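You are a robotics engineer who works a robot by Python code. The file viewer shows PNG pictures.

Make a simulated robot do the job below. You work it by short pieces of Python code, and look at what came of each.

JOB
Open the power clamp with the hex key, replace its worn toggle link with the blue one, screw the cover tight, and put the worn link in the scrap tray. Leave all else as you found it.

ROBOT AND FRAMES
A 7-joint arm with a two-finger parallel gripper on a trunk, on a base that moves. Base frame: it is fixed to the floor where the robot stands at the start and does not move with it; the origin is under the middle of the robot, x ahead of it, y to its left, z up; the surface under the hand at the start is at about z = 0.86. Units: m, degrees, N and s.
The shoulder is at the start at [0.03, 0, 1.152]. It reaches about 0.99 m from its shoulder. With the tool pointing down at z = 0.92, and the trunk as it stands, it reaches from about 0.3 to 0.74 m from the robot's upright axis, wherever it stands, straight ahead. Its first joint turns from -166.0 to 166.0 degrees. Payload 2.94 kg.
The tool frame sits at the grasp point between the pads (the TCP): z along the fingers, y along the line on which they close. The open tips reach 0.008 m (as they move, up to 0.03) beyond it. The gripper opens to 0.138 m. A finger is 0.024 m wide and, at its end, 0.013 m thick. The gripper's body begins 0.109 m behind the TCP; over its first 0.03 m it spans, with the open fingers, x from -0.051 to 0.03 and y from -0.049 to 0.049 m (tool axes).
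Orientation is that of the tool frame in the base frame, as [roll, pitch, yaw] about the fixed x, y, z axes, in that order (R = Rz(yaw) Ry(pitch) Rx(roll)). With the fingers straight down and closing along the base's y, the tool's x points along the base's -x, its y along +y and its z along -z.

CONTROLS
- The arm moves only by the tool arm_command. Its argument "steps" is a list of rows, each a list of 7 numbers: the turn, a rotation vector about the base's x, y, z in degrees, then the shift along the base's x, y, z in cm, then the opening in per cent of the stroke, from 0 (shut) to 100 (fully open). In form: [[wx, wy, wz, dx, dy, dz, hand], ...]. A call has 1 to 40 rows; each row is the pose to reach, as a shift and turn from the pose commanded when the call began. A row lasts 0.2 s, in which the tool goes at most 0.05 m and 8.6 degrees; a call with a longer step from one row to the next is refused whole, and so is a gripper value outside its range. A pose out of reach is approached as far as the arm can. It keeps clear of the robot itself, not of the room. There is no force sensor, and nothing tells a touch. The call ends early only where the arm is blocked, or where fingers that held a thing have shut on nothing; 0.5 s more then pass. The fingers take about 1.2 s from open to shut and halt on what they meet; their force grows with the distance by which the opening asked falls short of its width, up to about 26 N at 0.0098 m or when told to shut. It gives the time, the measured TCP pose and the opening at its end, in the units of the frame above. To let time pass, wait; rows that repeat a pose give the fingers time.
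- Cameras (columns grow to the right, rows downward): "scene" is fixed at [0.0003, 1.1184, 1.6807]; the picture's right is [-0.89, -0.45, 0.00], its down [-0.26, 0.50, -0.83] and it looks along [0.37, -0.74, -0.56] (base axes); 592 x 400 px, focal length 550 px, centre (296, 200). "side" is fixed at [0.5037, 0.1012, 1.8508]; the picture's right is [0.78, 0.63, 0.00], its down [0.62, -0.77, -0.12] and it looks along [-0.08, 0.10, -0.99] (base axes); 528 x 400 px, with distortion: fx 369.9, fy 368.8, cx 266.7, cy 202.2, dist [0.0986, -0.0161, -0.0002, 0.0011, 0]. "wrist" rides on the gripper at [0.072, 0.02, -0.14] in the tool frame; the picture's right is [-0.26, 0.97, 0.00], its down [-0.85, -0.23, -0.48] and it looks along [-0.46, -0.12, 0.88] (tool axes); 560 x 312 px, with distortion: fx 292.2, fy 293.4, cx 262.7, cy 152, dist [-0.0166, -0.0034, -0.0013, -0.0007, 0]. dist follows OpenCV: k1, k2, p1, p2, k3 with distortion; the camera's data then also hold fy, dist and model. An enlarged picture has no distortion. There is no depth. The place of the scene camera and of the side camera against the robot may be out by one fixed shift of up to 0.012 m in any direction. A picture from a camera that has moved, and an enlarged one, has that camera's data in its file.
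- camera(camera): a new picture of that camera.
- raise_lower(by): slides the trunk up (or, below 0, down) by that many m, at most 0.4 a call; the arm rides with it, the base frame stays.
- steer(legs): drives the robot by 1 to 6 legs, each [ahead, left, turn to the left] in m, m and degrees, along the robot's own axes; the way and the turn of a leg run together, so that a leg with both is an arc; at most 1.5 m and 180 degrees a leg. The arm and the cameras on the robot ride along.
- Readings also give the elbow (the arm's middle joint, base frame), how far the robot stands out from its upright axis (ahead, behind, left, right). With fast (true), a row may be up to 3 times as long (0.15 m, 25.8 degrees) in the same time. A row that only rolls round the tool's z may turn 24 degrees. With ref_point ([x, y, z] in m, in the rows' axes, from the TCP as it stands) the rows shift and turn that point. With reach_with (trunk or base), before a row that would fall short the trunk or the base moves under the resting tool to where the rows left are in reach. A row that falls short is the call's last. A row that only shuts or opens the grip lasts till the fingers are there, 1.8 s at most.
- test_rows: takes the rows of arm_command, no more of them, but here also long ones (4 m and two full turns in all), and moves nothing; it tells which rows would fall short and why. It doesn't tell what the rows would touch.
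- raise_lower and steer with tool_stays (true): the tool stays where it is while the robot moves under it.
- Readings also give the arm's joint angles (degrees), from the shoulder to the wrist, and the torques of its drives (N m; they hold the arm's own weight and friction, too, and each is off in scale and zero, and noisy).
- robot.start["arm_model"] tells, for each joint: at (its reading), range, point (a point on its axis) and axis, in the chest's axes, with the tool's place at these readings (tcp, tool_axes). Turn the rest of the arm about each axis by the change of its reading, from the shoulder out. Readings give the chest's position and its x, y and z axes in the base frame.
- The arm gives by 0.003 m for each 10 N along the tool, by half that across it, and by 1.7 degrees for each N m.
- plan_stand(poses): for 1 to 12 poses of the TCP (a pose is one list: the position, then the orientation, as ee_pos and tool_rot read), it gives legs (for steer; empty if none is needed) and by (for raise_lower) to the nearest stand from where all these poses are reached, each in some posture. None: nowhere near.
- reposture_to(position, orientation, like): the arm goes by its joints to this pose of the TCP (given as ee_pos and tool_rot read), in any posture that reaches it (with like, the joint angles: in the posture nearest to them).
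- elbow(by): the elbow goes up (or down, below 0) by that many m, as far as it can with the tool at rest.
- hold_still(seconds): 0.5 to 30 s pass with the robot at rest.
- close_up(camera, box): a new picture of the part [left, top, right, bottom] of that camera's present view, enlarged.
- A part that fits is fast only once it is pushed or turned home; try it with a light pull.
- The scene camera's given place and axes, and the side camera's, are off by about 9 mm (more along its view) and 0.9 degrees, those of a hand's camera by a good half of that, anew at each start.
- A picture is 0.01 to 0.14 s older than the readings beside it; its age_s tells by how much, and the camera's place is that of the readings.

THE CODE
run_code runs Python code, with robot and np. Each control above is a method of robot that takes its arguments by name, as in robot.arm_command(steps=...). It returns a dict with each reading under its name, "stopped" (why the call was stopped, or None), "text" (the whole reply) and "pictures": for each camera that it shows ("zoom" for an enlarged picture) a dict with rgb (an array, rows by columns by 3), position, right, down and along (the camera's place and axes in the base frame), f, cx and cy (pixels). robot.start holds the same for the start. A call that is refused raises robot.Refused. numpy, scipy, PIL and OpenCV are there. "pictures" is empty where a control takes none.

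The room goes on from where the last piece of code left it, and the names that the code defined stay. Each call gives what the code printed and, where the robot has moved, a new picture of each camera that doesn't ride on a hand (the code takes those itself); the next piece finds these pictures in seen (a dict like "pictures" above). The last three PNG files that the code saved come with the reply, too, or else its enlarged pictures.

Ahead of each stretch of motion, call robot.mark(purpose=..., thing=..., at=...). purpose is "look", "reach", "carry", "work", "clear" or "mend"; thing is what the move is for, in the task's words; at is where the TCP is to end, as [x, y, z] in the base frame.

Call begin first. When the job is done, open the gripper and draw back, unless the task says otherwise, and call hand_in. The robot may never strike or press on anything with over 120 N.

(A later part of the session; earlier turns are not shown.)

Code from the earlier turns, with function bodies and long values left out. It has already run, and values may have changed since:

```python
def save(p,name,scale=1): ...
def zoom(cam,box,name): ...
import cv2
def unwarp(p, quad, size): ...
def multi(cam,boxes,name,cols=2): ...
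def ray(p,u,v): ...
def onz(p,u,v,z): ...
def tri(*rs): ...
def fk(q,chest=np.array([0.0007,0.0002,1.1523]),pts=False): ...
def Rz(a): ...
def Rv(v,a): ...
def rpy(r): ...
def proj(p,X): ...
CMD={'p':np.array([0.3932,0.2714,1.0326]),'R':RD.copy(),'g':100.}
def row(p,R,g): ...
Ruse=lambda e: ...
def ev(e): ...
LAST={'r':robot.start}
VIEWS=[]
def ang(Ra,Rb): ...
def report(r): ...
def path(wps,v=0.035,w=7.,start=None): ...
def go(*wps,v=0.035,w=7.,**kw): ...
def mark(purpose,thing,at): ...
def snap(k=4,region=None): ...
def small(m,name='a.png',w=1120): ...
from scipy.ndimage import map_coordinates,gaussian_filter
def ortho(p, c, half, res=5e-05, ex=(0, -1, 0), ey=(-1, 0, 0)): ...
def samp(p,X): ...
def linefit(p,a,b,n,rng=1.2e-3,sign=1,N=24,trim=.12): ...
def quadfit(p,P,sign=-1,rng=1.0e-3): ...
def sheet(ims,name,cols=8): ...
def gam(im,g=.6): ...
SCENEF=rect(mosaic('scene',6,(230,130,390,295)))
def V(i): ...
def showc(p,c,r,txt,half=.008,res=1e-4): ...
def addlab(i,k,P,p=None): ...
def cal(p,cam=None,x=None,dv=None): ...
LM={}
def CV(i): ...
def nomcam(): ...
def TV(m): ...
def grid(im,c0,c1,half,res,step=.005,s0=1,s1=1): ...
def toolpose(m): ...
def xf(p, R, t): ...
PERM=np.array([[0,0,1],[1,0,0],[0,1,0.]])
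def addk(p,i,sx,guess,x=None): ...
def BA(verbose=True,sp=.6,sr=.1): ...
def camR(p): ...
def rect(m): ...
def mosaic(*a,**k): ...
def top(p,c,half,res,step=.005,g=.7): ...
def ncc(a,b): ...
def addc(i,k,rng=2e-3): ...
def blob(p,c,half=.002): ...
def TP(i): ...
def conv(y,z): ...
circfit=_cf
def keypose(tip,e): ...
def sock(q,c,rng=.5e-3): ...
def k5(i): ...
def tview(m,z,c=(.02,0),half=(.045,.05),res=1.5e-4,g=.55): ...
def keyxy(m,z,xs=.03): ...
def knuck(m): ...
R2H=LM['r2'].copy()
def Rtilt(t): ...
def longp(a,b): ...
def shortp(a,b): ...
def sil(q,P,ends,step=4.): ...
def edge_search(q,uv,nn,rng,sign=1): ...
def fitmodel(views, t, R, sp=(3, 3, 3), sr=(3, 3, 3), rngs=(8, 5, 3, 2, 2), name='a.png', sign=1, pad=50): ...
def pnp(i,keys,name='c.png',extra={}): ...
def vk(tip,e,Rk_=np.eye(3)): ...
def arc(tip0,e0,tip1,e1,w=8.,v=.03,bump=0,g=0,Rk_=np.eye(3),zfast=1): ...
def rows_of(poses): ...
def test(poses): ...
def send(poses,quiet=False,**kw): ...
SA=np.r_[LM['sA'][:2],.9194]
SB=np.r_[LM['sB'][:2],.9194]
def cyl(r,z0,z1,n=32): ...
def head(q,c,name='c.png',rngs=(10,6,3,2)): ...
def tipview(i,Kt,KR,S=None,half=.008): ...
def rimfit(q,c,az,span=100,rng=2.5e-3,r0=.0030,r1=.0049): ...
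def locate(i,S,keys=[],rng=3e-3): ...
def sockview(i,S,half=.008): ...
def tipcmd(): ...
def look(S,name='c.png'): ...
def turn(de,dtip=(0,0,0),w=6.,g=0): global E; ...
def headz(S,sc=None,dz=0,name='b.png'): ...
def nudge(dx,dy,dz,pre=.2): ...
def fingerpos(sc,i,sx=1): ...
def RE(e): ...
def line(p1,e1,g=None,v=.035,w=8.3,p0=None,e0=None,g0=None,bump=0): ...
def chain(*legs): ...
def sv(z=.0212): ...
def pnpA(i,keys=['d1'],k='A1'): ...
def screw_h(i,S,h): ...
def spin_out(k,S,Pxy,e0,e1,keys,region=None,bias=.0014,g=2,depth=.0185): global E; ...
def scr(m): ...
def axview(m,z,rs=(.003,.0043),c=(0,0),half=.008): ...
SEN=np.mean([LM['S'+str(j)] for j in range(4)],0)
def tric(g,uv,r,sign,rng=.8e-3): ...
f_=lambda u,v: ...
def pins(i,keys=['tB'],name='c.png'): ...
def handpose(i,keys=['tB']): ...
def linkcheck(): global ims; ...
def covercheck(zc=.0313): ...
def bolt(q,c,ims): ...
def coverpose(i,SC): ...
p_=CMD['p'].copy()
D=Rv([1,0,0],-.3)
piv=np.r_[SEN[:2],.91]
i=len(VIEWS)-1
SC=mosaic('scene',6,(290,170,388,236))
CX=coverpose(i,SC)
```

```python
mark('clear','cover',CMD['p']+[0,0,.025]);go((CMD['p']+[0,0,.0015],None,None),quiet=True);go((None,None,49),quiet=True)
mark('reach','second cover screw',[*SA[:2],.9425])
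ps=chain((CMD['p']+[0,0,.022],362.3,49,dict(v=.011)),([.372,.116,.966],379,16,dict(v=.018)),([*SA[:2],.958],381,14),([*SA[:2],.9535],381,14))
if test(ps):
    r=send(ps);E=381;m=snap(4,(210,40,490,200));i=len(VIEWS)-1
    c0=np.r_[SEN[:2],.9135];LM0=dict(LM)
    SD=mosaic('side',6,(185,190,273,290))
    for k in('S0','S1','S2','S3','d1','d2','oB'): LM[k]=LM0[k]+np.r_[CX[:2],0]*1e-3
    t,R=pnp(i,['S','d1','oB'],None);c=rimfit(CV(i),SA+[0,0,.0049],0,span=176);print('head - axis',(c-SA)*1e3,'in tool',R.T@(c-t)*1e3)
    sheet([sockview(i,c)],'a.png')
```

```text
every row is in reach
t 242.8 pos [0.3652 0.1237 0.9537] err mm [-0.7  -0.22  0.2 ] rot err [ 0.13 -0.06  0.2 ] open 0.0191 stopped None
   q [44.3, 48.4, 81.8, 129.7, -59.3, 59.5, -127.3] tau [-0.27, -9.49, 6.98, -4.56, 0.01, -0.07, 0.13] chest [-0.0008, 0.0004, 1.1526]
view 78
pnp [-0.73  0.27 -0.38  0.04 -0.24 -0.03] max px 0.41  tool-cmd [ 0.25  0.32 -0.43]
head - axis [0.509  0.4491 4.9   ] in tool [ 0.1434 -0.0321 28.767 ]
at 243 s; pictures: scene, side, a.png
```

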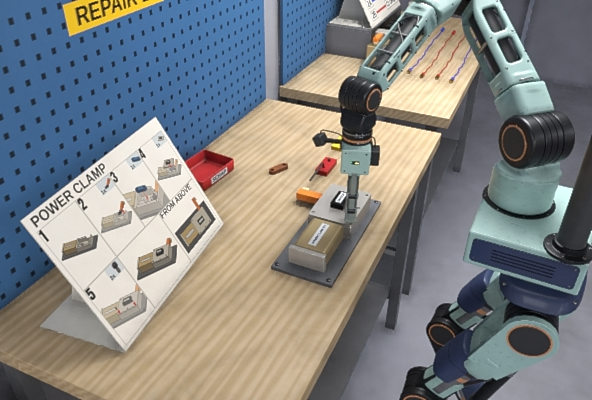

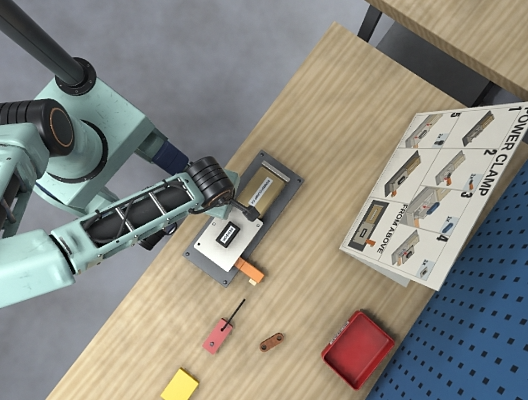

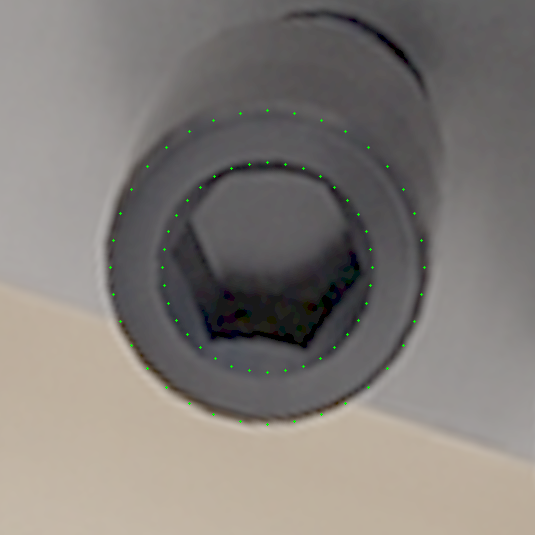

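```python
PAxy=SA[:2]+[.0001,-.0001];P=np.r_[PAxy,.9434]
mark('work','second cover screw',P)
go((P,None,12),v=.005,quiet=True);r=go((None,None,2))
ps=chain((P-[0,0,.001],371,2,dict(w=5)),(P-[0,0,.0019],41,2,dict(w=15)))
r=send(ps,fast=True);E=41
def hcheck(S,h,keys,region):
    m=snap(4,region);i=len(VIEWS)-1;t,R=pnp(i,keys,None);h,c,e_=screw_h(i,S,h)
    print('height mm',round(h*1e3,2),e_,'head in tool',np.round(R.T@(S+[0,0,h]-t)*1e3,2));return sockview(i,c),h
im,h=hcheck(SA,.004,['S','d1'],(210,40,490,200));sheet([im],'a.png')
```

```text
t 244.3 pos [0.3658 0.1248 0.9434] err mm [-0.2   0.98  0.  ] rot err [ 0.13 -0.06  0.2 ] open 0.0102 stopped None
   q [43.3, 49.0, 79.9, 130.0, -60.8, 58.4, -126.5] tau [-0.65, -9.83, 6.59, -4.39, -0.05, 0.02, 0.13] chest [-0.0009, 0.0005, 1.1526]
t 249.6 pos [0.3651 0.1235 0.9421] err mm [-0.9  -0.32  0.6 ] rot err [ 0.07 -0.08 -0.5 ] open 0.0096 stopped None
   q [-12.6, 16.8, 8.4, 130.1, -4.4, 33.2, 163.7] tau [-2.19, -11.12, 1.53, -5.5, 0.42, 0.32, 0.17] chest [-0.0007, 0.0001, 1.1531]
view 79
pnp [-0.32  0.37 -0.6  -0.03 -0.21  0.03] max px 0.47  tool-cmd [ 0.13  0.06 -0.35]
height mm 3.24 [np.float64(0.04), np.float64(0.04)] head in tool [-0.21 -0.21 18.5 ]
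at 250 s; pictures: scene, side, a.png
```

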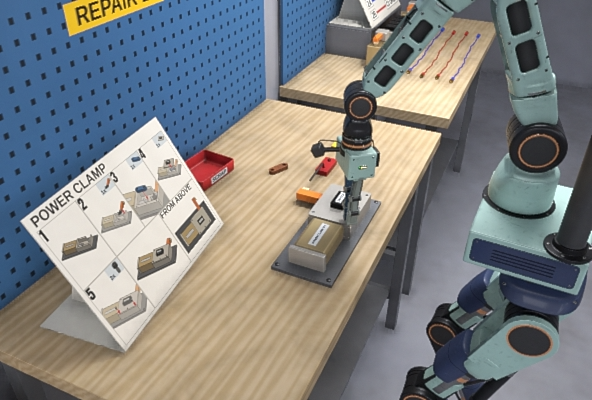

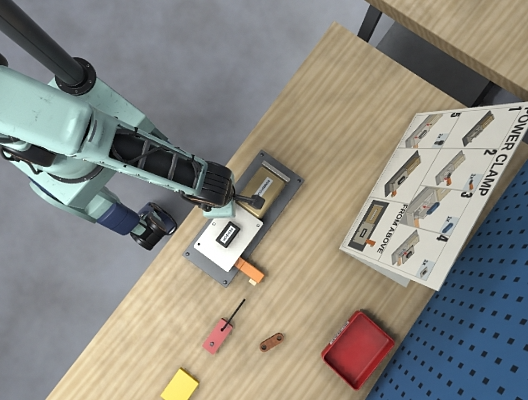

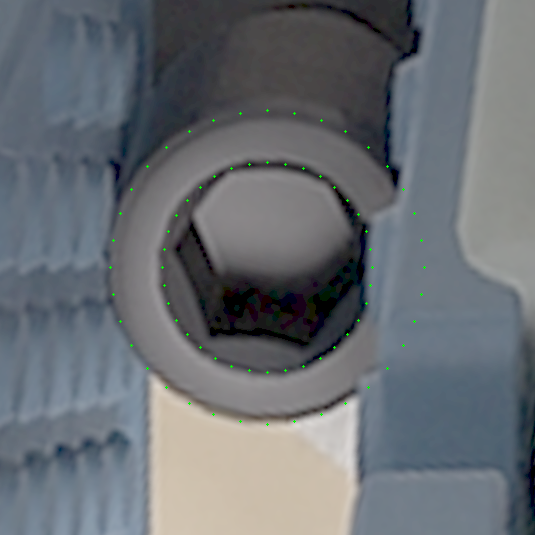

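```python
def spin_in(S,Pxy,h,e0,e1,keys,region,g=2):
    global E
    z=max(.9413,S[2]+h+.0189);P=np.array([*Pxy,z]);dh=(e0-e1)/360*1e-3
    go((None,None,12),quiet=True);send(line(P,e0,w=23.5),quiet=True,fast=True);E=e0
    go((None,None,g),quiet=True)
    r=send(line(P-[0,0,dh],e1,w=22),fast=True);E=e1
    return hcheck(S,h-dh,keys,region)[0],h-dh
hA=.0039;ims=[]
for k in range(3): im,hA=spin_in(SA,PAxy,hA,381,41,['S','d1'],(210,40,490,200));ims.append(im)
sheet(ims,'a.png');print(hA)
```

```text
t 257.8 pos [0.366  0.1233 0.9422] err mm [ 0.   -0.52  0.94] rot err [-0.08 -0.07 -0.4 ] open 0.0094 stopped None
   q [-15.0, 16.8, 5.9, 130.1, -3.2, 33.1, 162.8] tau [-1.73, -10.99, 1.06, -5.28, 0.49, 0.21, 0.22] chest [-0.0001, -0.001, 1.1524]
view 80
pnp [-0.06  1.16 -0.55 -0.08 -0.18 -0.07] max px 0.42  tool-cmd [ 0.38  0.18 -0.91]
height mm 2.44 [np.float64(0.09), np.float64(0.09)] head in tool [-0.48 -0.29 18.5 ]
t 266.2 pos [0.3664 0.125  0.9396] err mm [ 0.4   1.18 -0.76] rot err [ 0.22  0.05 -0.4 ] open 0.0096 stopped None
   q [-14.2, 17.1, 6.5, 129.8, -3.1, 33.2, 162.4] tau [-1.12, -11.49, -0.07, -5.64, -0.04, 0.1, 0.18] chest [-0.0004, -0.001, 1.1531]
view 81
pnp [-1.2   0.86  0.74 -0.09 -0.16 -0.08] max px 0.35  tool-cmd [ 1.25  0.75 -0.03]
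height mm 1.45 [np.float64(0.09), np.float64(0.09)] head in tool [-1.53 -0.35 19.47]
t 274.5 pos [0.3654 0.1242 0.9397] err mm [-0.6   0.38 -0.66] rot err [ 0.21 -0.09 -0.1 ] open 0.0099 stopped None
   q [-14.3, 16.9, 6.4, 130.0, -3.1, 33.0, 162.3] tau [-0.98, -10.21, 0.14, -5.09, 0.06, 0.05, 0.17] chest [-0.0005, -0.001, 1.153]
view 82
pnp [-0.75  0.28 -0.41 -0.05 -0.17 -0.01] max px 0.41  tool-cmd [0.93 0.52 0.02]
height mm 0.42 [np.float64(0.1), np.float64(0.1)] head in tool [-1.16 -0.35 20.56]
0.0010666666666666667
at 274 s; pictures: scene, side, a.png
```

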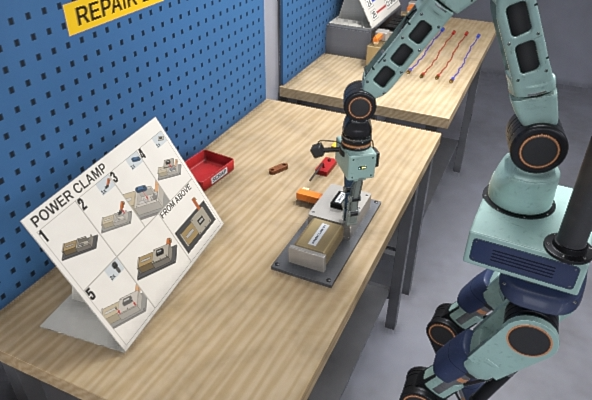

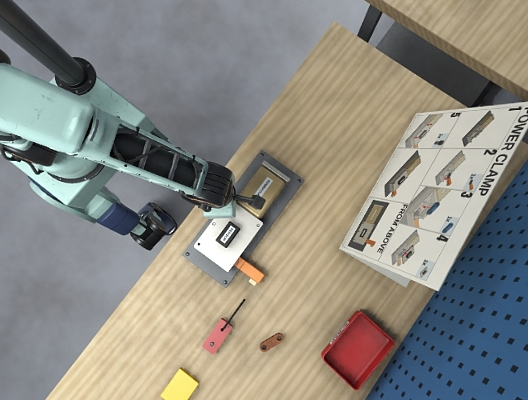

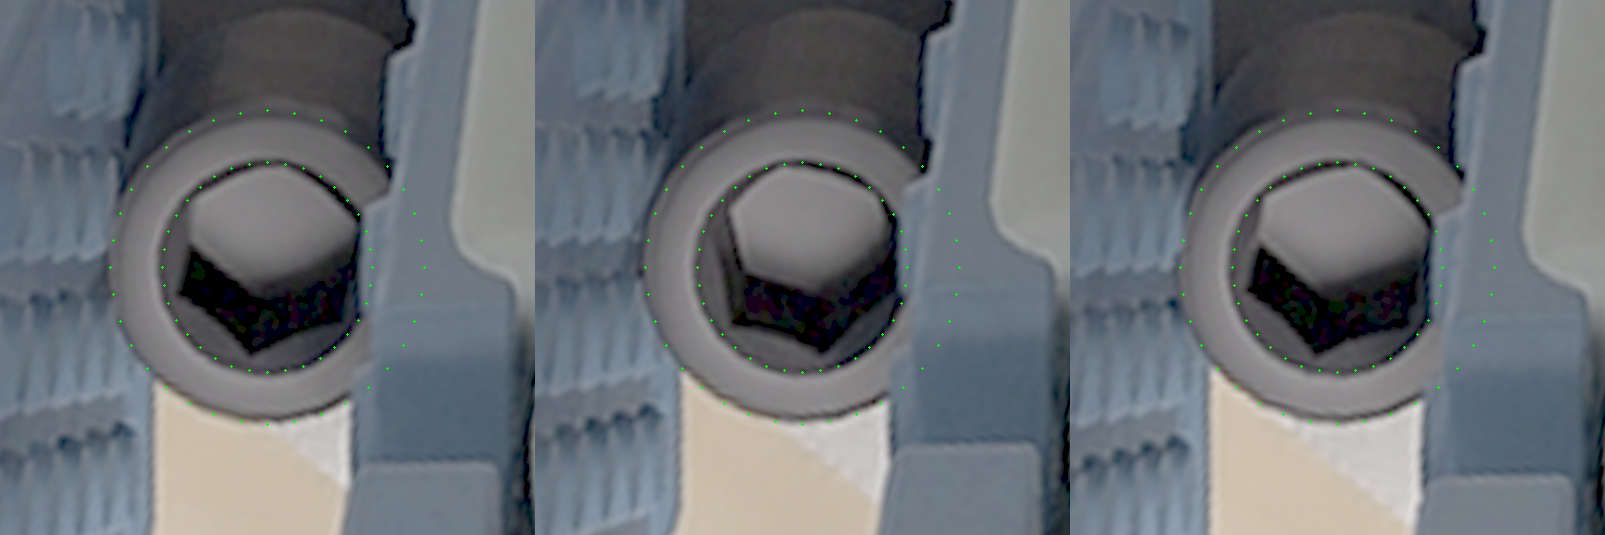

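```python
def scene_h(S,sc=None):
    if sc is None:
        u,v=proj(cal(robot.start['pictures']['scene'],'scene'),S+[0,0,.01]);sc=mosaic('scene',6,(int(u-49),int(v-33),int(u+49),int(v+33)))
    def patch(sc,dz):
        q=cal(sc);h=(S-q['position'])*[1,1,0];h/=np.linalg.norm(h);ex=np.cross(h,[0,0,1]);I=ortho(q,S+[0,0,dz],(.002,.012),5e-5,ex,(0,0,-1)).astype(float).mean((1,2));return np.gradient(gaussian_filter(I,4))
    def edges(g): return (240-np.argmin(g[120:230])-120)*.05,(240-np.argmax(g[340:460])-340)*.05
    a,b=edges(patch(SCENEF,0)),edges(patch(sc,0));print('top, bottom edge rise mm',np.round(np.array(b)-a,2));return headz(S,sc)
go((None,None,13),quiet=True);r=send(line([*PAxy,.9415],108,w=23),fast=True);E=108
sheet([headz(SA,SCENEF),scene_h(SA)],'a.png')
```

```text
t 276.1 pos [0.3647 0.1252 0.9419] err mm [-1.3   1.38  0.4 ] rot err [ 0.03 -0.09  0.4 ] open 0.0181 stopped None
   q [-0.9, 17.8, 21.4, 130.0, -11.6, 33.8, 102.6] tau [-0.34, -10.13, 1.08, -5.91, -0.05, -0.03, 0.15] chest [-0.0004, -0.001, 1.1532]
top, bottom edge rise mm [1.3 1.1]
at 276 s; pictures: scene, side, a.png
```

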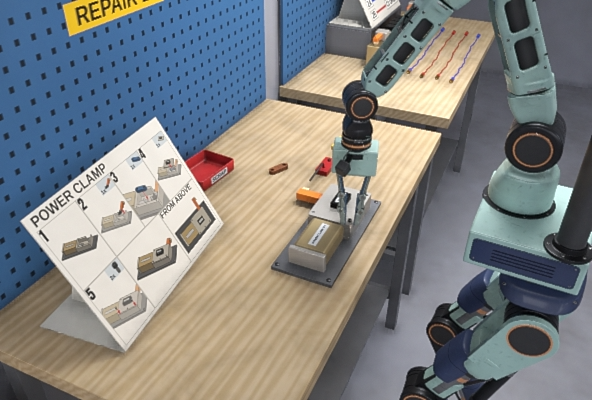

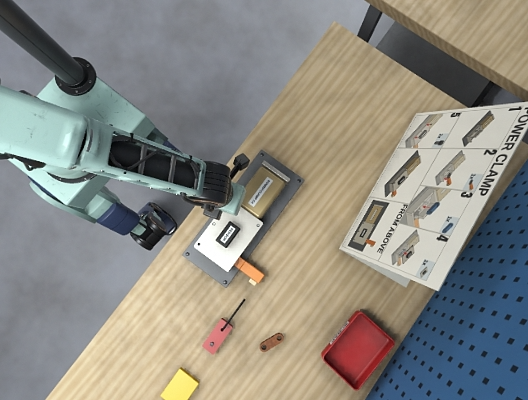

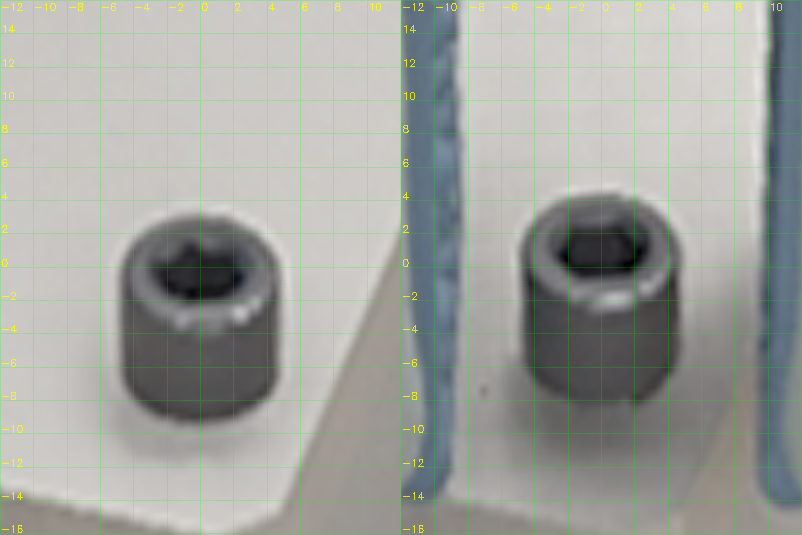

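```python
P=np.array([PAxy[0]-.0003,PAxy[1],.9410])
send(line(P,381,g=12,w=23.5),quiet=True,fast=True);E=381;go((None,None,2),quiet=True)
r=send(line(P-[0,0,.0008],91,w=22),fast=True);E=91
mark('clear','second cover screw',P+[0,0,.02]);go((None,None,14),quiet=True)
mark('reach','first cover screw',[*R2H[:2],.9045])
ps=chain((P+[0,0,.018],91,14,dict(v=.01)),([.38,.10,.978],108,14,dict(w=15)),([.541,-.168,.945],258,14,dict(w=15,bump=.015)),([*R2H[:2],.925],272.3,14,dict(w=8)),([*R2H[:2],.9125],272.3,14,dict(v=.007)))
if test(ps):
    r=send(ps,fast=True);E=272.3;m=snap(4,(180,40,380,200));i=len(VIEWS)-1;HB=R2H+[0,0,.0057];t,R=locate(i,HB);print('screw in tool',R.T@(HB-t)*1e3)
    SC=mosaic('scene',6,(280,120,378,186));knuck(m)
    q=xf(xf(cal(SC),R,t),PERM,np.zeros(3));print([circfit(q,[s*.0237,-.0102,-.0132],.0041,rng=2.2e-3,sign=0,fixr=True)[0][:2]*1e3 for s in(-1,1)])
    sheet([sockview(i,HB),SC['rgb'],scene_h(SA)],'a.png')
```

```text
t 282.7 pos [0.3648 0.1227 0.9423] err mm [-0.9  -1.12  2.1 ] rot err [-0.19 -0.4  -0.2 ] open 0.0097 stopped None
   q [-4.0, 17.5, 17.9, 130.1, -10.0, 33.3, 118.8] tau [-1.41, -10.19, 0.53, -4.77, 0.06, 0.02, 0.19] chest [-0.0005, -0.0011, 1.1529]
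every row is in reach
t 287.2 pos [ 0.5497 -0.1707  0.9123] err mm [ 0.58  0.83 -0.2 ] rot err [ 0.1 -0.1  0.1] open 0.0188 stopped None
   q [46.4, 49.9, 42.1, 90.9, -38.9, 54.6, -83.6] tau [-0.83, -18.92, 5.1, -6.43, -0.05, -0.05, 0.17] chest [-0.0004, -0.001, 1.1528]
view 83
pnp [ 0.06  1.31  0.63  0.01 -0.   -0.  ] max px 0.03  tool-cmd [ 0.68  0.54 -0.18]
screw in tool [ 0.5709  0.8139 29.704 ]
knuckles [-23.2115 -10.2759] [ 23.2285 -10.2627] -> opening 18.639988632467027
[array([-22.9116,  -9.9074]), array([23.2361, -9.6   ])]
top, bottom edge rise mm [0.45 0.4 ]
at 287 s; pictures: scene, side, a.png
```

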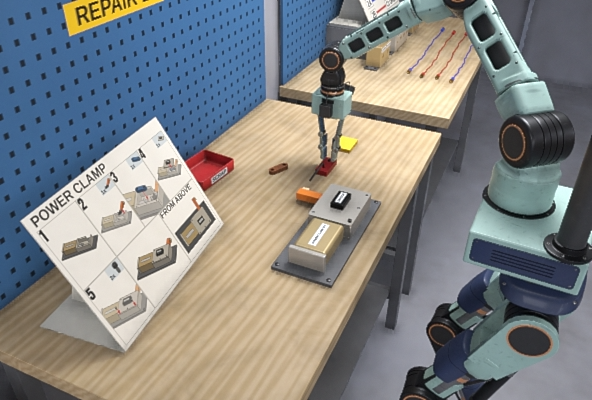

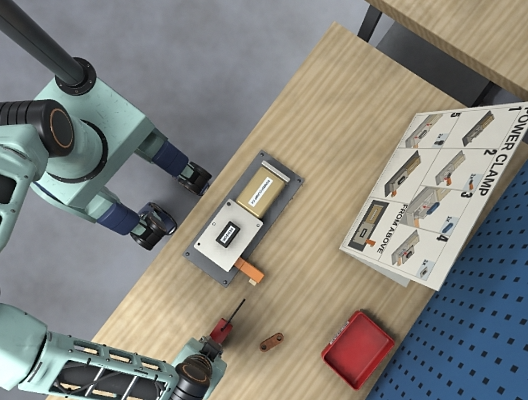

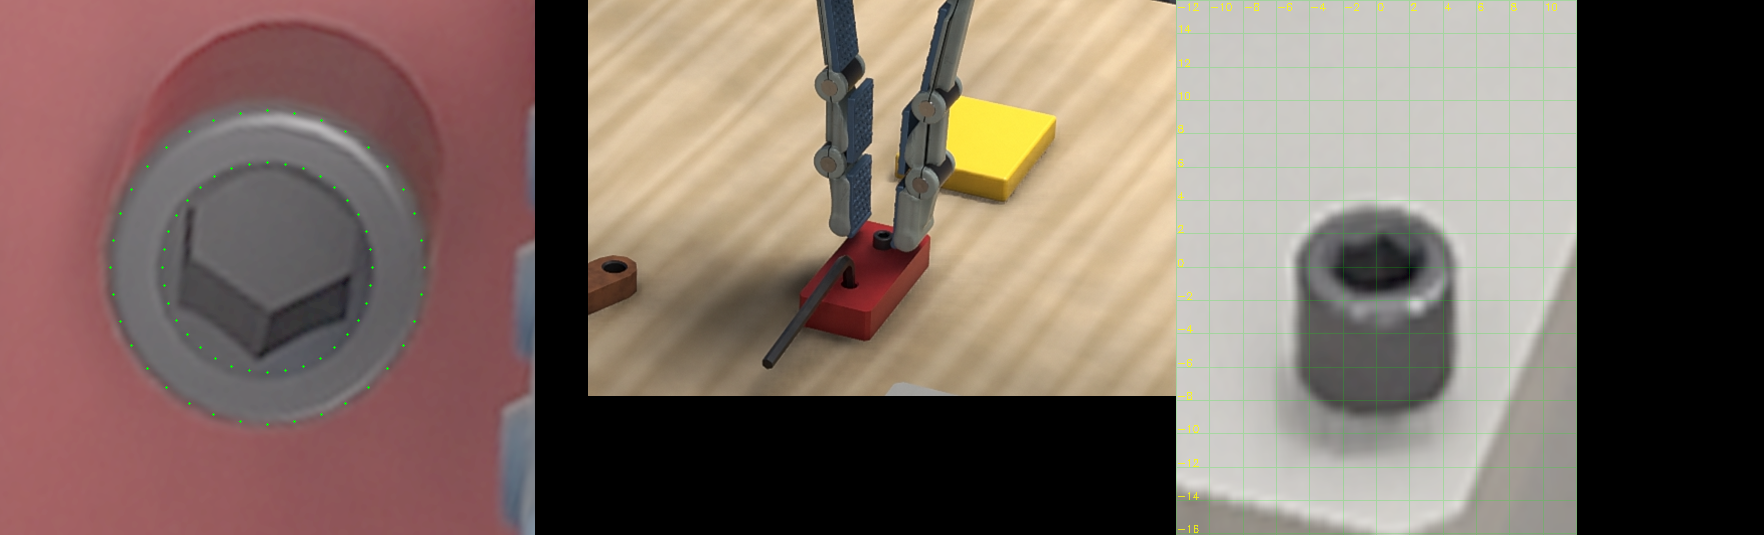

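```python
p_=CMD['p']+CMD['R']@[.0004,.0005,0]
go((p_-[0,0,.003],None,11),(p_-[0,0,.0092],None,11),v=.004,quiet=True);r=go((None,None,3.5))
m=snap(4,(200,80,340,200));a=axview(m,.0205,(.00315,.0047))
mark('carry','first cover screw',[*SB[:2],.945])
r=go((CMD['p']+[0,0,.007],None,None),v=.0025)
m=snap(4,(200,80,340,200));SC=mosaic('scene',6,(280,120,378,186));sheet([a,axview(m,.0205,(.00315,.0047)),headz(R2H+[0,0,.008],SC)],'a.png')
```

```text
t 288.8 pos [ 0.5479 -0.172   0.9052] err mm [-0.73 -0.05  1.9 ] rot err [ 0.11 -0.2   0.1 ] open 0.0091 stopped None
   q [46.4, 50.4, 41.6, 91.4, -39.4, 53.5, -83.4] tau [-0.39, -17.28, 4.49, -5.8, -0.13, 0.28, 0.13] chest [-0.0006, -0.0009, 1.1528]
view 84
t 289.7 pos [ 0.5488 -0.1721  0.911 ] err mm [ 0.17 -0.15  0.7 ] rot err [ 0.11 -0.2   0.1 ] open 0.0091 stopped None
   q [46.5, 49.9, 41.9, 91.1, -38.9, 54.3, -83.7] tau [-0.53, -18.61, 5.27, -6.22, -0.09, 0.12, 0.1] chest [-0.0004, -0.001, 1.1528]
view 85
at 290 s; pictures: scene, side, a.png
```

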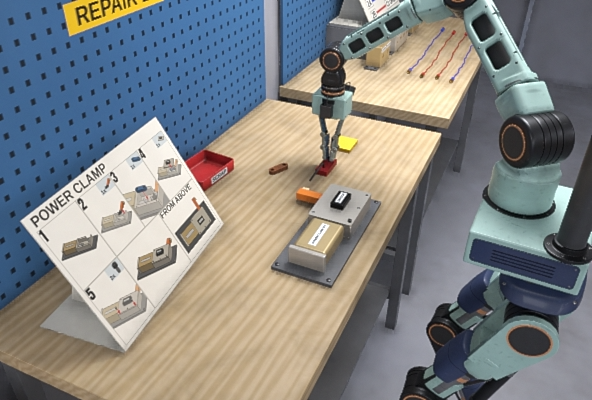

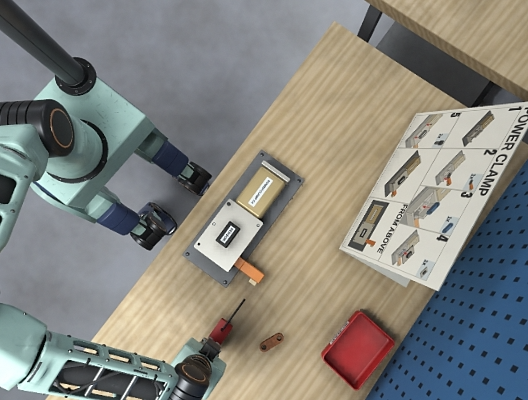

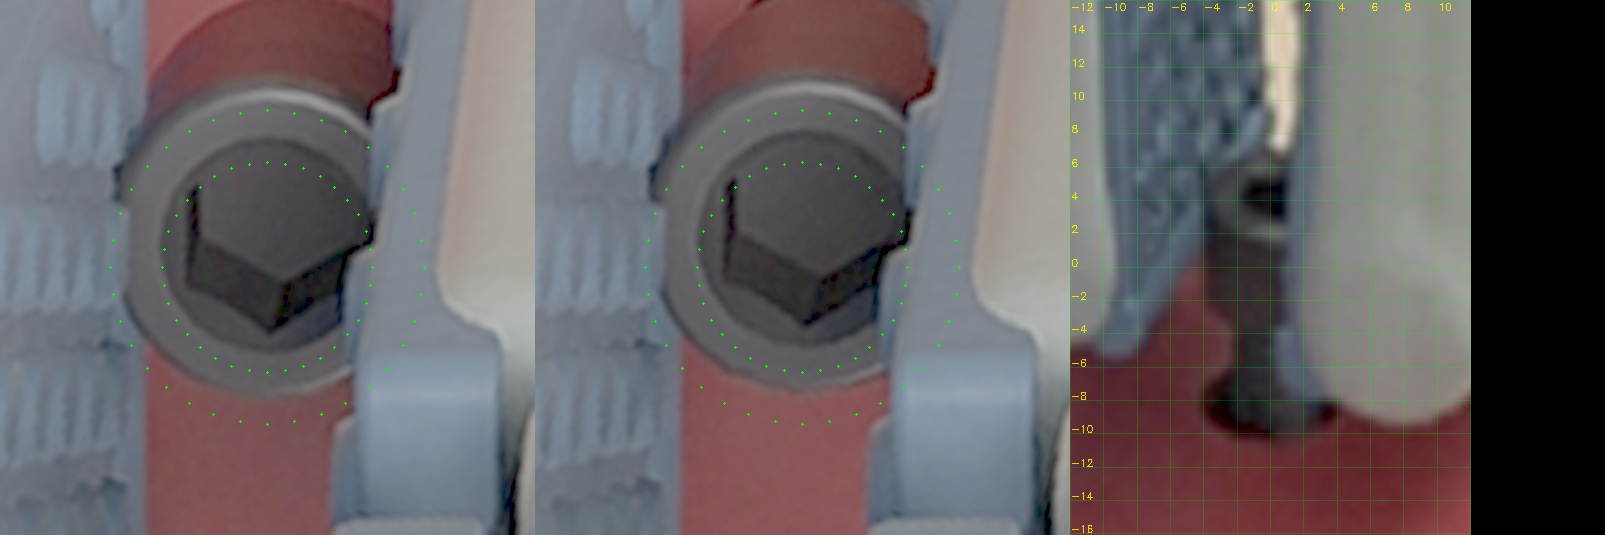

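```python
def headpos(m,z=.022): return rimfit(TV(m),[0,0,z],-100,span=110,rng=1.5e-3)
print(headpos(VIEWS[84])*1e3,headpos(VIEWS[85])*1e3)
r=robot.hold_still(seconds=1.5);LAST['r']=r;report(r)
m=snap(4,(200,80,340,200));print(headpos(m)*1e3);knuck(m)
sheet([axview(m,.022,(.00315,.0047))],'a.png')
```

```text
[-0.0617 -0.1144 22.    ] [ 0.1373 -0.0509 22.    ]
t 291.2 pos [ 0.5488 -0.172   0.9107] err mm [ 0.17 -0.05  0.4 ] rot err [ 0.1 -0.1  0.1] open 0.0091 stopped None
   q [46.5, 49.9, 41.9, 91.1, -38.9, 54.3, -83.7] tau [-0.89, -18.6, 5.28, -6.29, -0.03, 0.04, 0.13] chest [-0.0004, -0.001, 1.1528]
view 86
[ 0.238  -0.0285 22.    ]
knuckles [-18.0261 -11.3935] [ 18.0783 -11.3272] -> opening 8.30435934889179
at 291 s; pictures: scene, side, a.png
```

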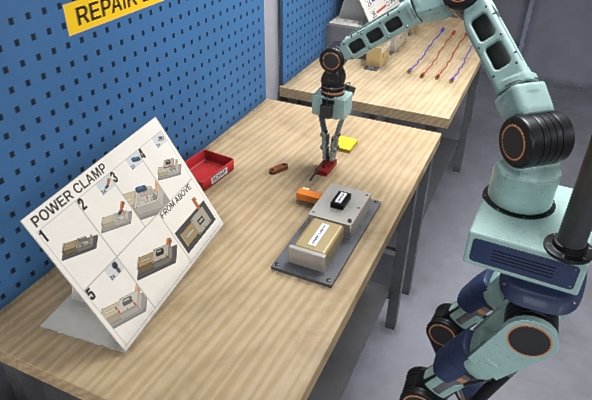

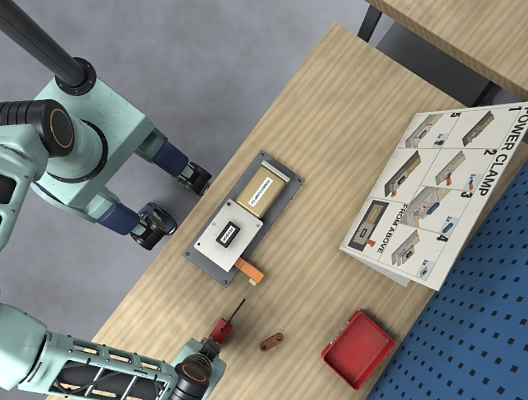

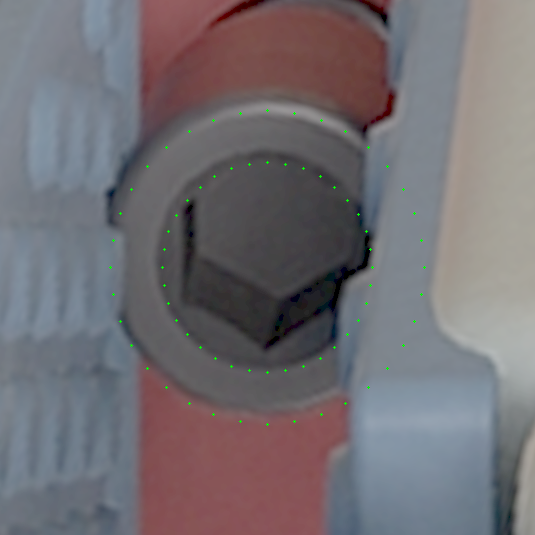

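```python
r=go((CMD['p']+[.0005,.0002,.004],None,None),v=.002)
m=snap(4,(200,80,340,200));print(headpos(m)*1e3);a=axview(m,.022,(.00315,.0047))
r=robot.hold_still(seconds=1.5);LAST['r']=r;report(r)
m=snap(4,(200,80,340,200));print(headpos(m)*1e3);SC=mosaic('scene',6,(280,120,378,186))
sheet([a,axview(m,.022,(.00315,.0047)),axview(m,.0375),headz(R2H+[0,0,.008],SC)],'a.png',2)
```

```text
t 292.0 pos [ 0.5479 -0.172   0.9148] err mm [-1.23 -0.25  0.5 ] rot err [ 0.11 -0.2   0.1 ] open 0.0091 stopped None
   q [46.6, 49.5, 42.1, 91.0, -38.6, 54.7, -83.9] tau [-0.51, -18.43, 5.28, -6.53, 0.06, 0.14, 0.12] chest [-0.0004, -0.001, 1.1528]
view 87
[ 0.2374 -0.0353 22.    ]
t 293.5 pos [ 0.548  -0.1719  0.9145] err mm [-1.13 -0.15  0.2 ] rot err [ 0.1 -0.1  0.1] open 0.0091 stopped None
   q [46.6, 49.6, 42.1, 91.0, -38.6, 54.7, -83.9] tau [-0.73, -18.65, 5.27, -6.28, 0.02, 0.04, 0.16] chest [-0.0004, -0.001, 1.1528]
view 88
[ 0.2412 -0.0221 22.    ]
at 294 s; pictures: scene, side, a.png
```

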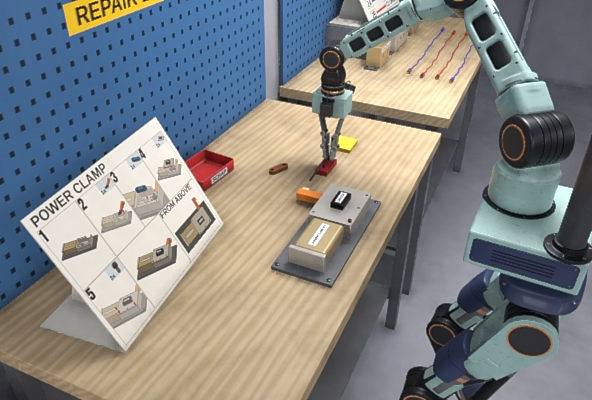

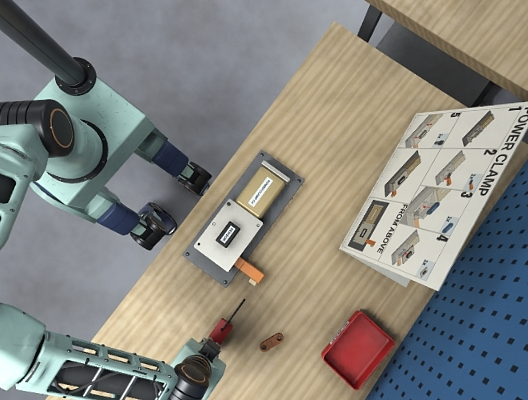

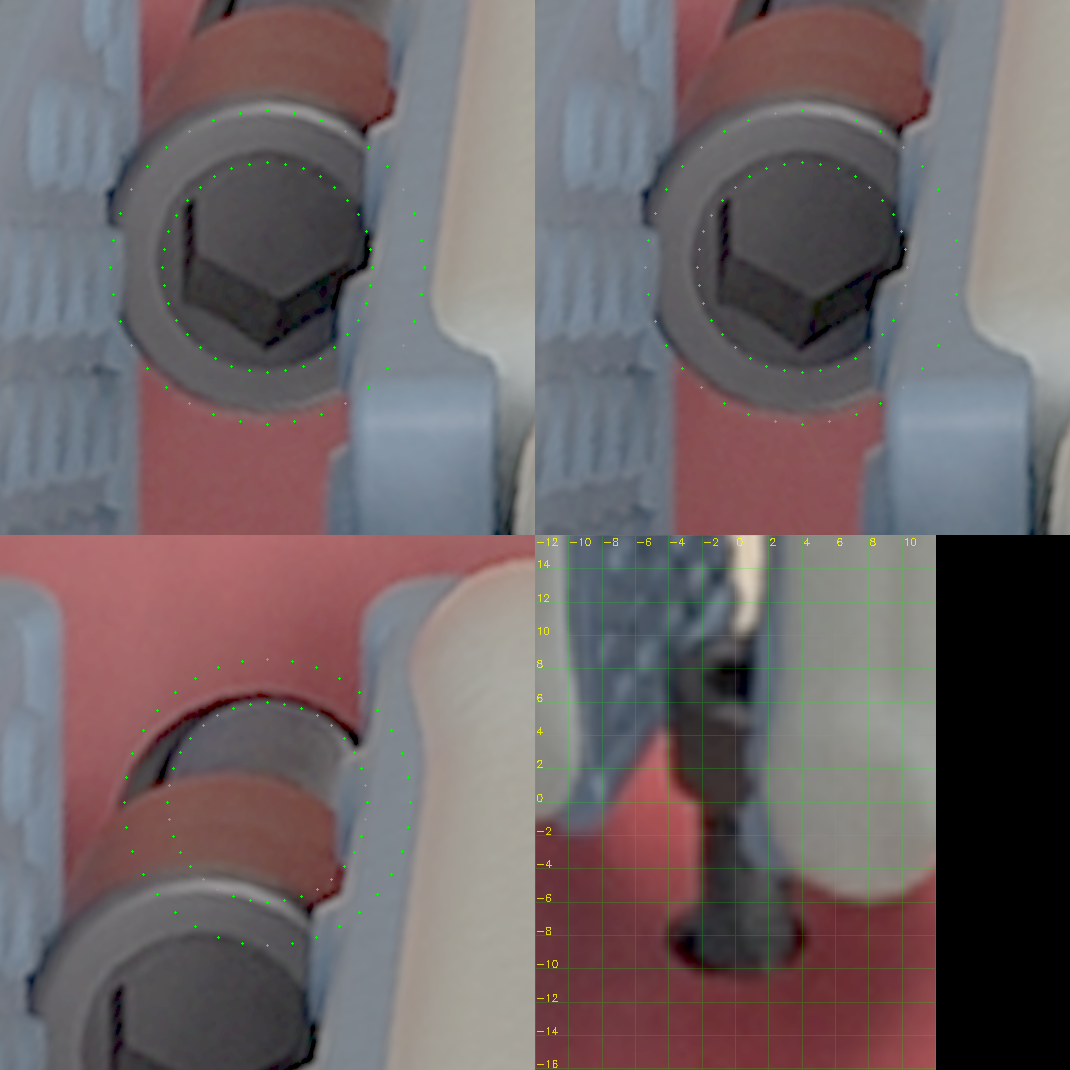

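```python
p_=CMD['p'].copy()
ps=chain((p_+[0,0,.008],E,3.5,dict(v=.004)),(p_+[-.004,.003,.03],E+3,3.5,dict(v=.012)),([.52,-.145,.958],E+15,3.5,dict(v=.02,w=6)),([.376,-.005,.966],344,3.5,dict(v=.02,w=6,bump=.004)),([*SB[:2],.961],346,3.5,dict(v=.006)),([*SB[:2],.955],346,3.5,dict(v=.003)))
if test(ps):
    r=send(ps);E=346;m=snap(4,(60,60,340,220));i=len(VIEWS)-1;t,R=pnp(i,['S','d1'],None);print(headpos(m)*1e3,'hole in tool',R.T@(LM['oB']-t)*1e3)
    sheet([axview(m,.022,(.00315,.0047)),axview(m,.0395,(.003,)),axview(m,(R.T@(LM['oB']-t))[2],(.0036,),(R.T@(LM['oB']-t))[:2])],'a.png')
```

```text
every row is in reach
t 298.0 pos [ 0.3696 -0.0008  0.9548] err mm [-1.23 -0.65 -0.2 ] rot err [ 0.19 -0.05 -0.3 ] open 0.0091 stopped None
   q [62.1, 31.9, 72.3, 132.7, -44.2, 45.9, -124.6] tau [-0.53, -7.52, 4.44, -5.42, -0.04, -0.04, 0.16] chest [-0.0004, -0.001, 1.1529]
view 89
pnp [-0.47  1.    0.18 -0.13 -0.06 -0.04] max px 0.38  tool-cmd [-0.21  0.02 -0.74]
[ 0.5108 -0.1016 22.    ] hole in tool [ 0.4104  0.2276 40.7632]
at 298 s; pictures: scene, side, a.png
```

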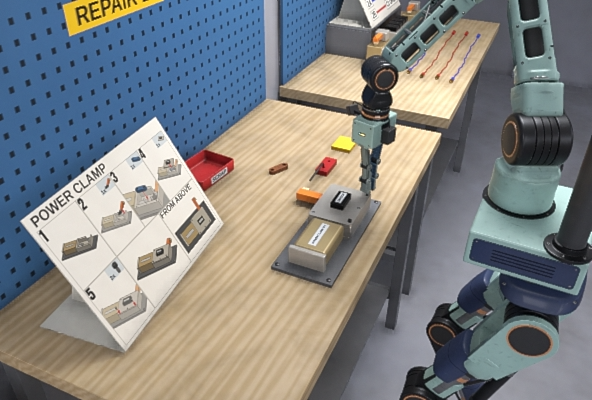

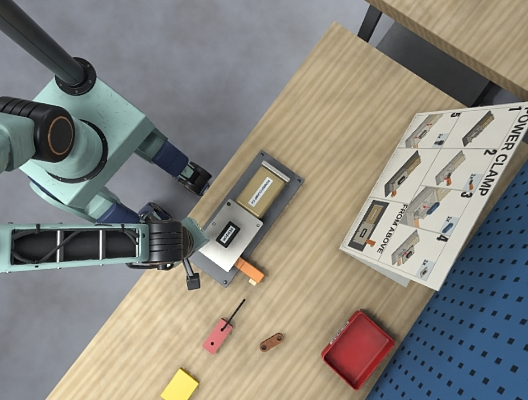

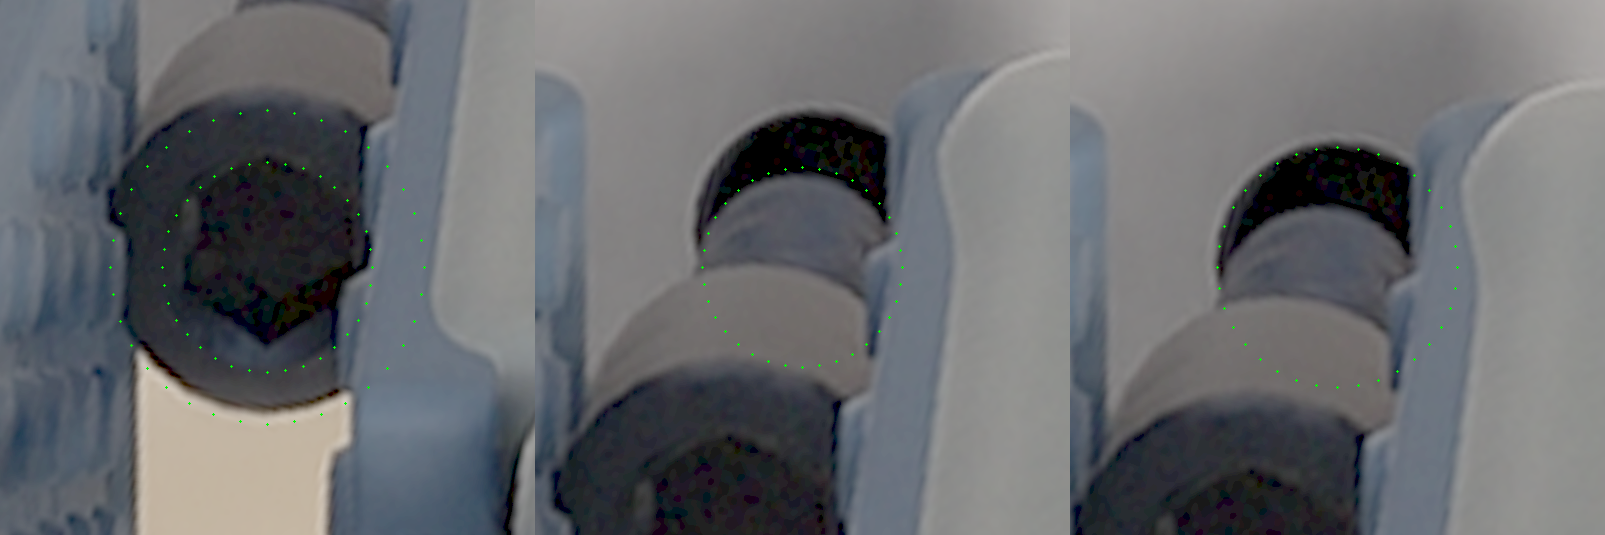

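```python
import inspect
off=RE(346)@np.array([.0004,.00022,0]);print(off)
PB=np.array([*(SB[:2]+off[:2]),.955]);print(PB)
robot.mark(purpose='carry',thing='cover screw B',at=[float(PB[0]),float(PB[1]),.947])
go((PB-[0,0,.0003],None,None,.002),(PB-[0,0,.003],None,None,.0015),(PB-[0,0,.008],None,None,.002))
m=snap(4,(40,0,400,220));i=len(VIEWS)-1
t,R=pnp(i,['S','d1'],None);print(t)
hp=headpos(m);print(np.round(hp*1e3,2), t+R@hp)
sheet([axview(m,.022),scene_h(SB),small(m['rgb']) if False else cv2.resize(m['rgb'],None,fx=.5,fy=.5)],'c.png')
```

```text
[ 0.0003 -0.0003  0.    ]
[ 0.3712 -0.0005  0.955 ]
t 299.4 pos [ 0.372  -0.0003  0.9478] err mm [0.84 0.16 0.8 ] rot err [ 0.19 -0.05 -0.3 ] open 0.0091 stopped None
   q [60.6, 32.6, 70.4, 132.8, -45.6, 45.0, -123.6] tau [-1.25, -7.47, 3.91, -4.59, -0.11, -0.28, 0.2] chest [-0.0006, -0.001, 1.153]
view 90
pnp [-0.37  1.07 -0.35 -0.16 -0.11 -0.02] max px 0.37  tool-cmd [0.54 0.08 0.04]
[ 0.3717 -0.0004  0.947 ]
[ 0.13 -0.03 22.  ] [ 0.3719 -0.0003  0.925 ]
top, bottom edge rise mm [ 2.85 -1.9 ]
at 299 s; pictures: scene, side
```

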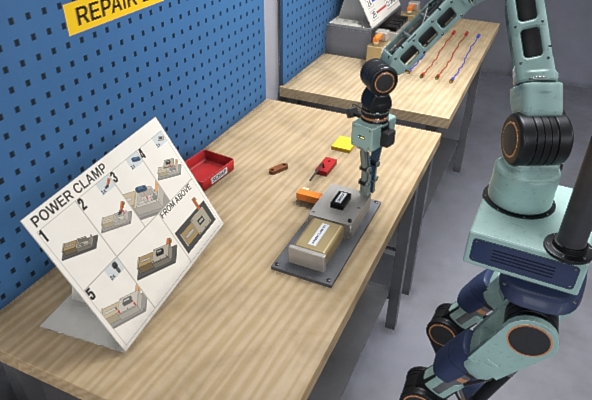

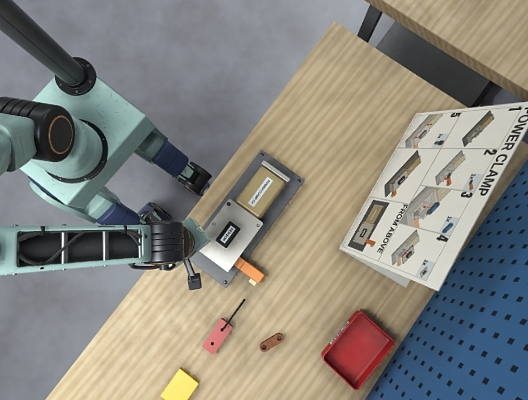

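View /workdir/runs/start0/c.png

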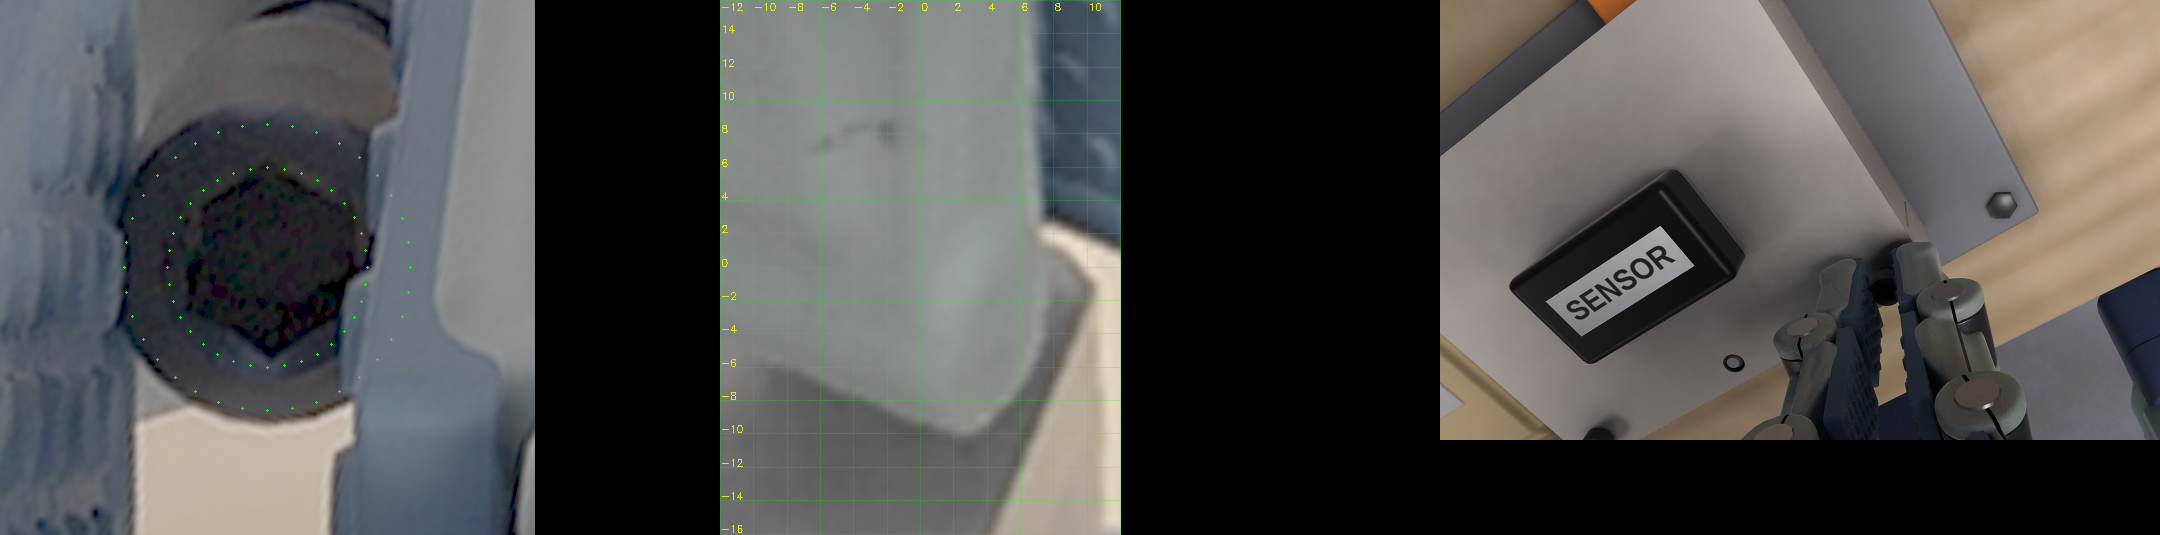

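```python
P=np.array([.3706,-.0002,.9464])
robot.mark(purpose='work',thing='cover screw B',at=[.3706,-.0002,.9445])
ps=chain((P,E,3.5),(P-[0,0,.001],E-10,3,dict(w=5)),(P-[0,0,.0019],22,3,dict(w=15)))
send(ps,fast=True);E=22
im,h=hcheck(SB,.0041,['S','d1'],(40,0,310,200))
m=VIEWS[-1]
sheet([im,axview(m,.021)],'c.png')
```

```text
t 304.8 pos [ 0.3702 -0.0002  0.9465] err mm [-0.4  0.   2. ] rot err [-0. -0.  0.] open 0.0091 stopped None
   q [-1.5, 14.1, -1.7, 132.9, 0.8, 32.9, 157.4] tau [-0.65, -7.8, -0.75, -4.35, -0.25, 0.35, 0.19] chest [-0.0005, -0.0009, 1.1527]
view 91
pnp [-0.59  1.17 -0.69 -0.02 -0.19  0.04] max px 0.45  tool-cmd [1.06 0.1  1.28]
height mm 3.22 [np.float64(0.09), np.float64(0.09)] head in tool [-0.86 -0.32 23.16]
at 305 s; pictures: scene, side, c.png
```

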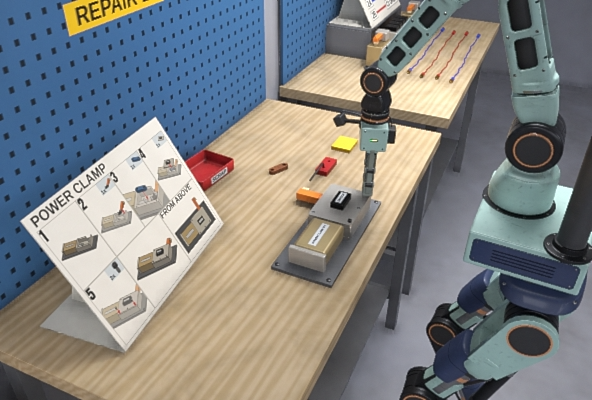

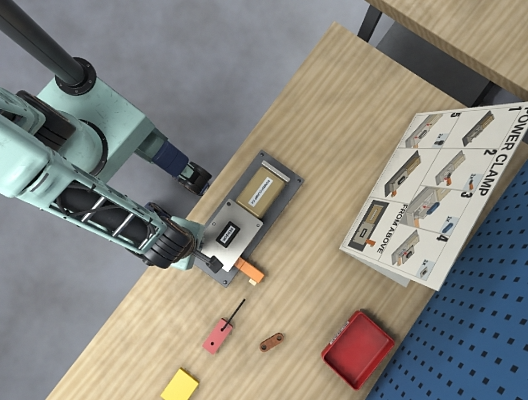

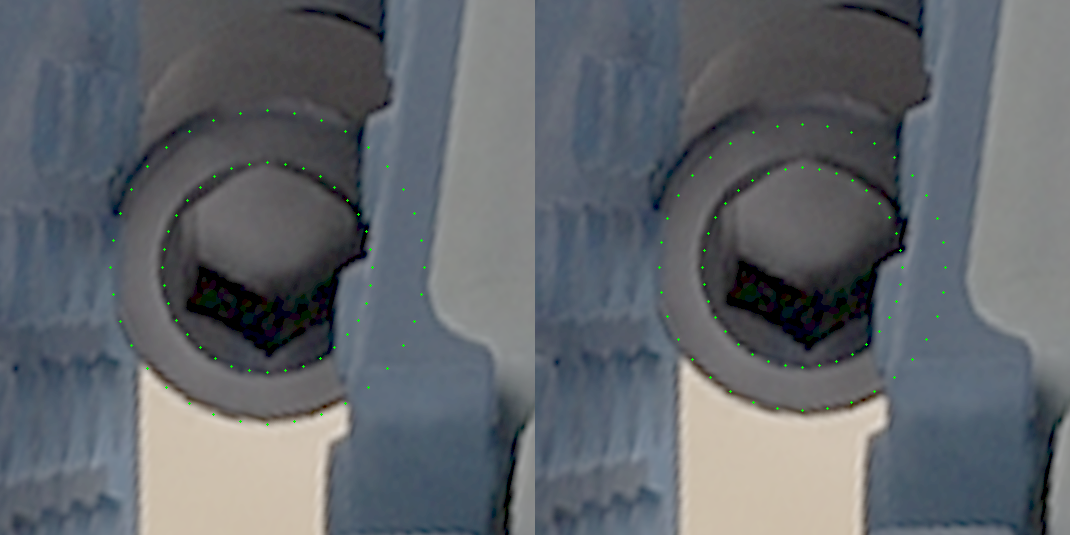

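```python
robot.mark(purpose='work',thing='cover screw B',at=[.3705,-.0001,.9405])
ims=[];h=.0041
for k in range(2):
    im,h=spin_in(SB,[.3705,-.0001],h,346,22,['S','d1'],(40,0,310,200));ims.append(im);print('expected',h)
sheet(ims,'c.png')
```

```text
t 312.5 pos [ 0.3706 -0.0007  0.9402] err mm [ 0.1 -0.6 -1.3] rot err [ 0.   0.  -0.1] open 0.0097 stopped None
   q [-1.2, 14.8, -1.4, 133.1, 0.8, 32.0, 157.4] tau [-0.48, -10.38, 0.42, -5.78, -0.01, 0.1, 0.1] chest [-0.0005, -0.001, 1.153]
view 92
pnp [-1.44  0.92 -0.03 -0.07 -0.15 -0.04] max px 0.46  tool-cmd [ 0.76 -0.18 -0.76]
height mm 2.25 [np.float64(0.08), np.float64(0.08)] head in tool [-0.41 -0.27 19.09]
expected 0.0032
t 320.4 pos [ 0.3705 -0.001   0.9414] err mm [ 0.  -0.9  0.8] rot err [-0.06 -0.13 -0.3 ] open 0.01 stopped None
   q [-1.8, 14.9, -1.9, 133.1, 0.7, 32.0, 157.6] tau [-1.02, -10.63, 0.55, -7.21, 0.4, -0.5, 0.16] chest [-0.0006, -0.0011, 1.1532]
view 93
pnp [-0.56 -0.3   0.19 -0.04 -0.16 -0.  ] max px 0.45  tool-cmd [ 0.09 -0.37 -0.32]
height mm 1.48 [np.float64(0.08), np.float64(0.08)] head in tool [ 0.35 -0.26 19.4 ]
expected 0.0023
at 320 s; pictures: scene, side, c.png
```

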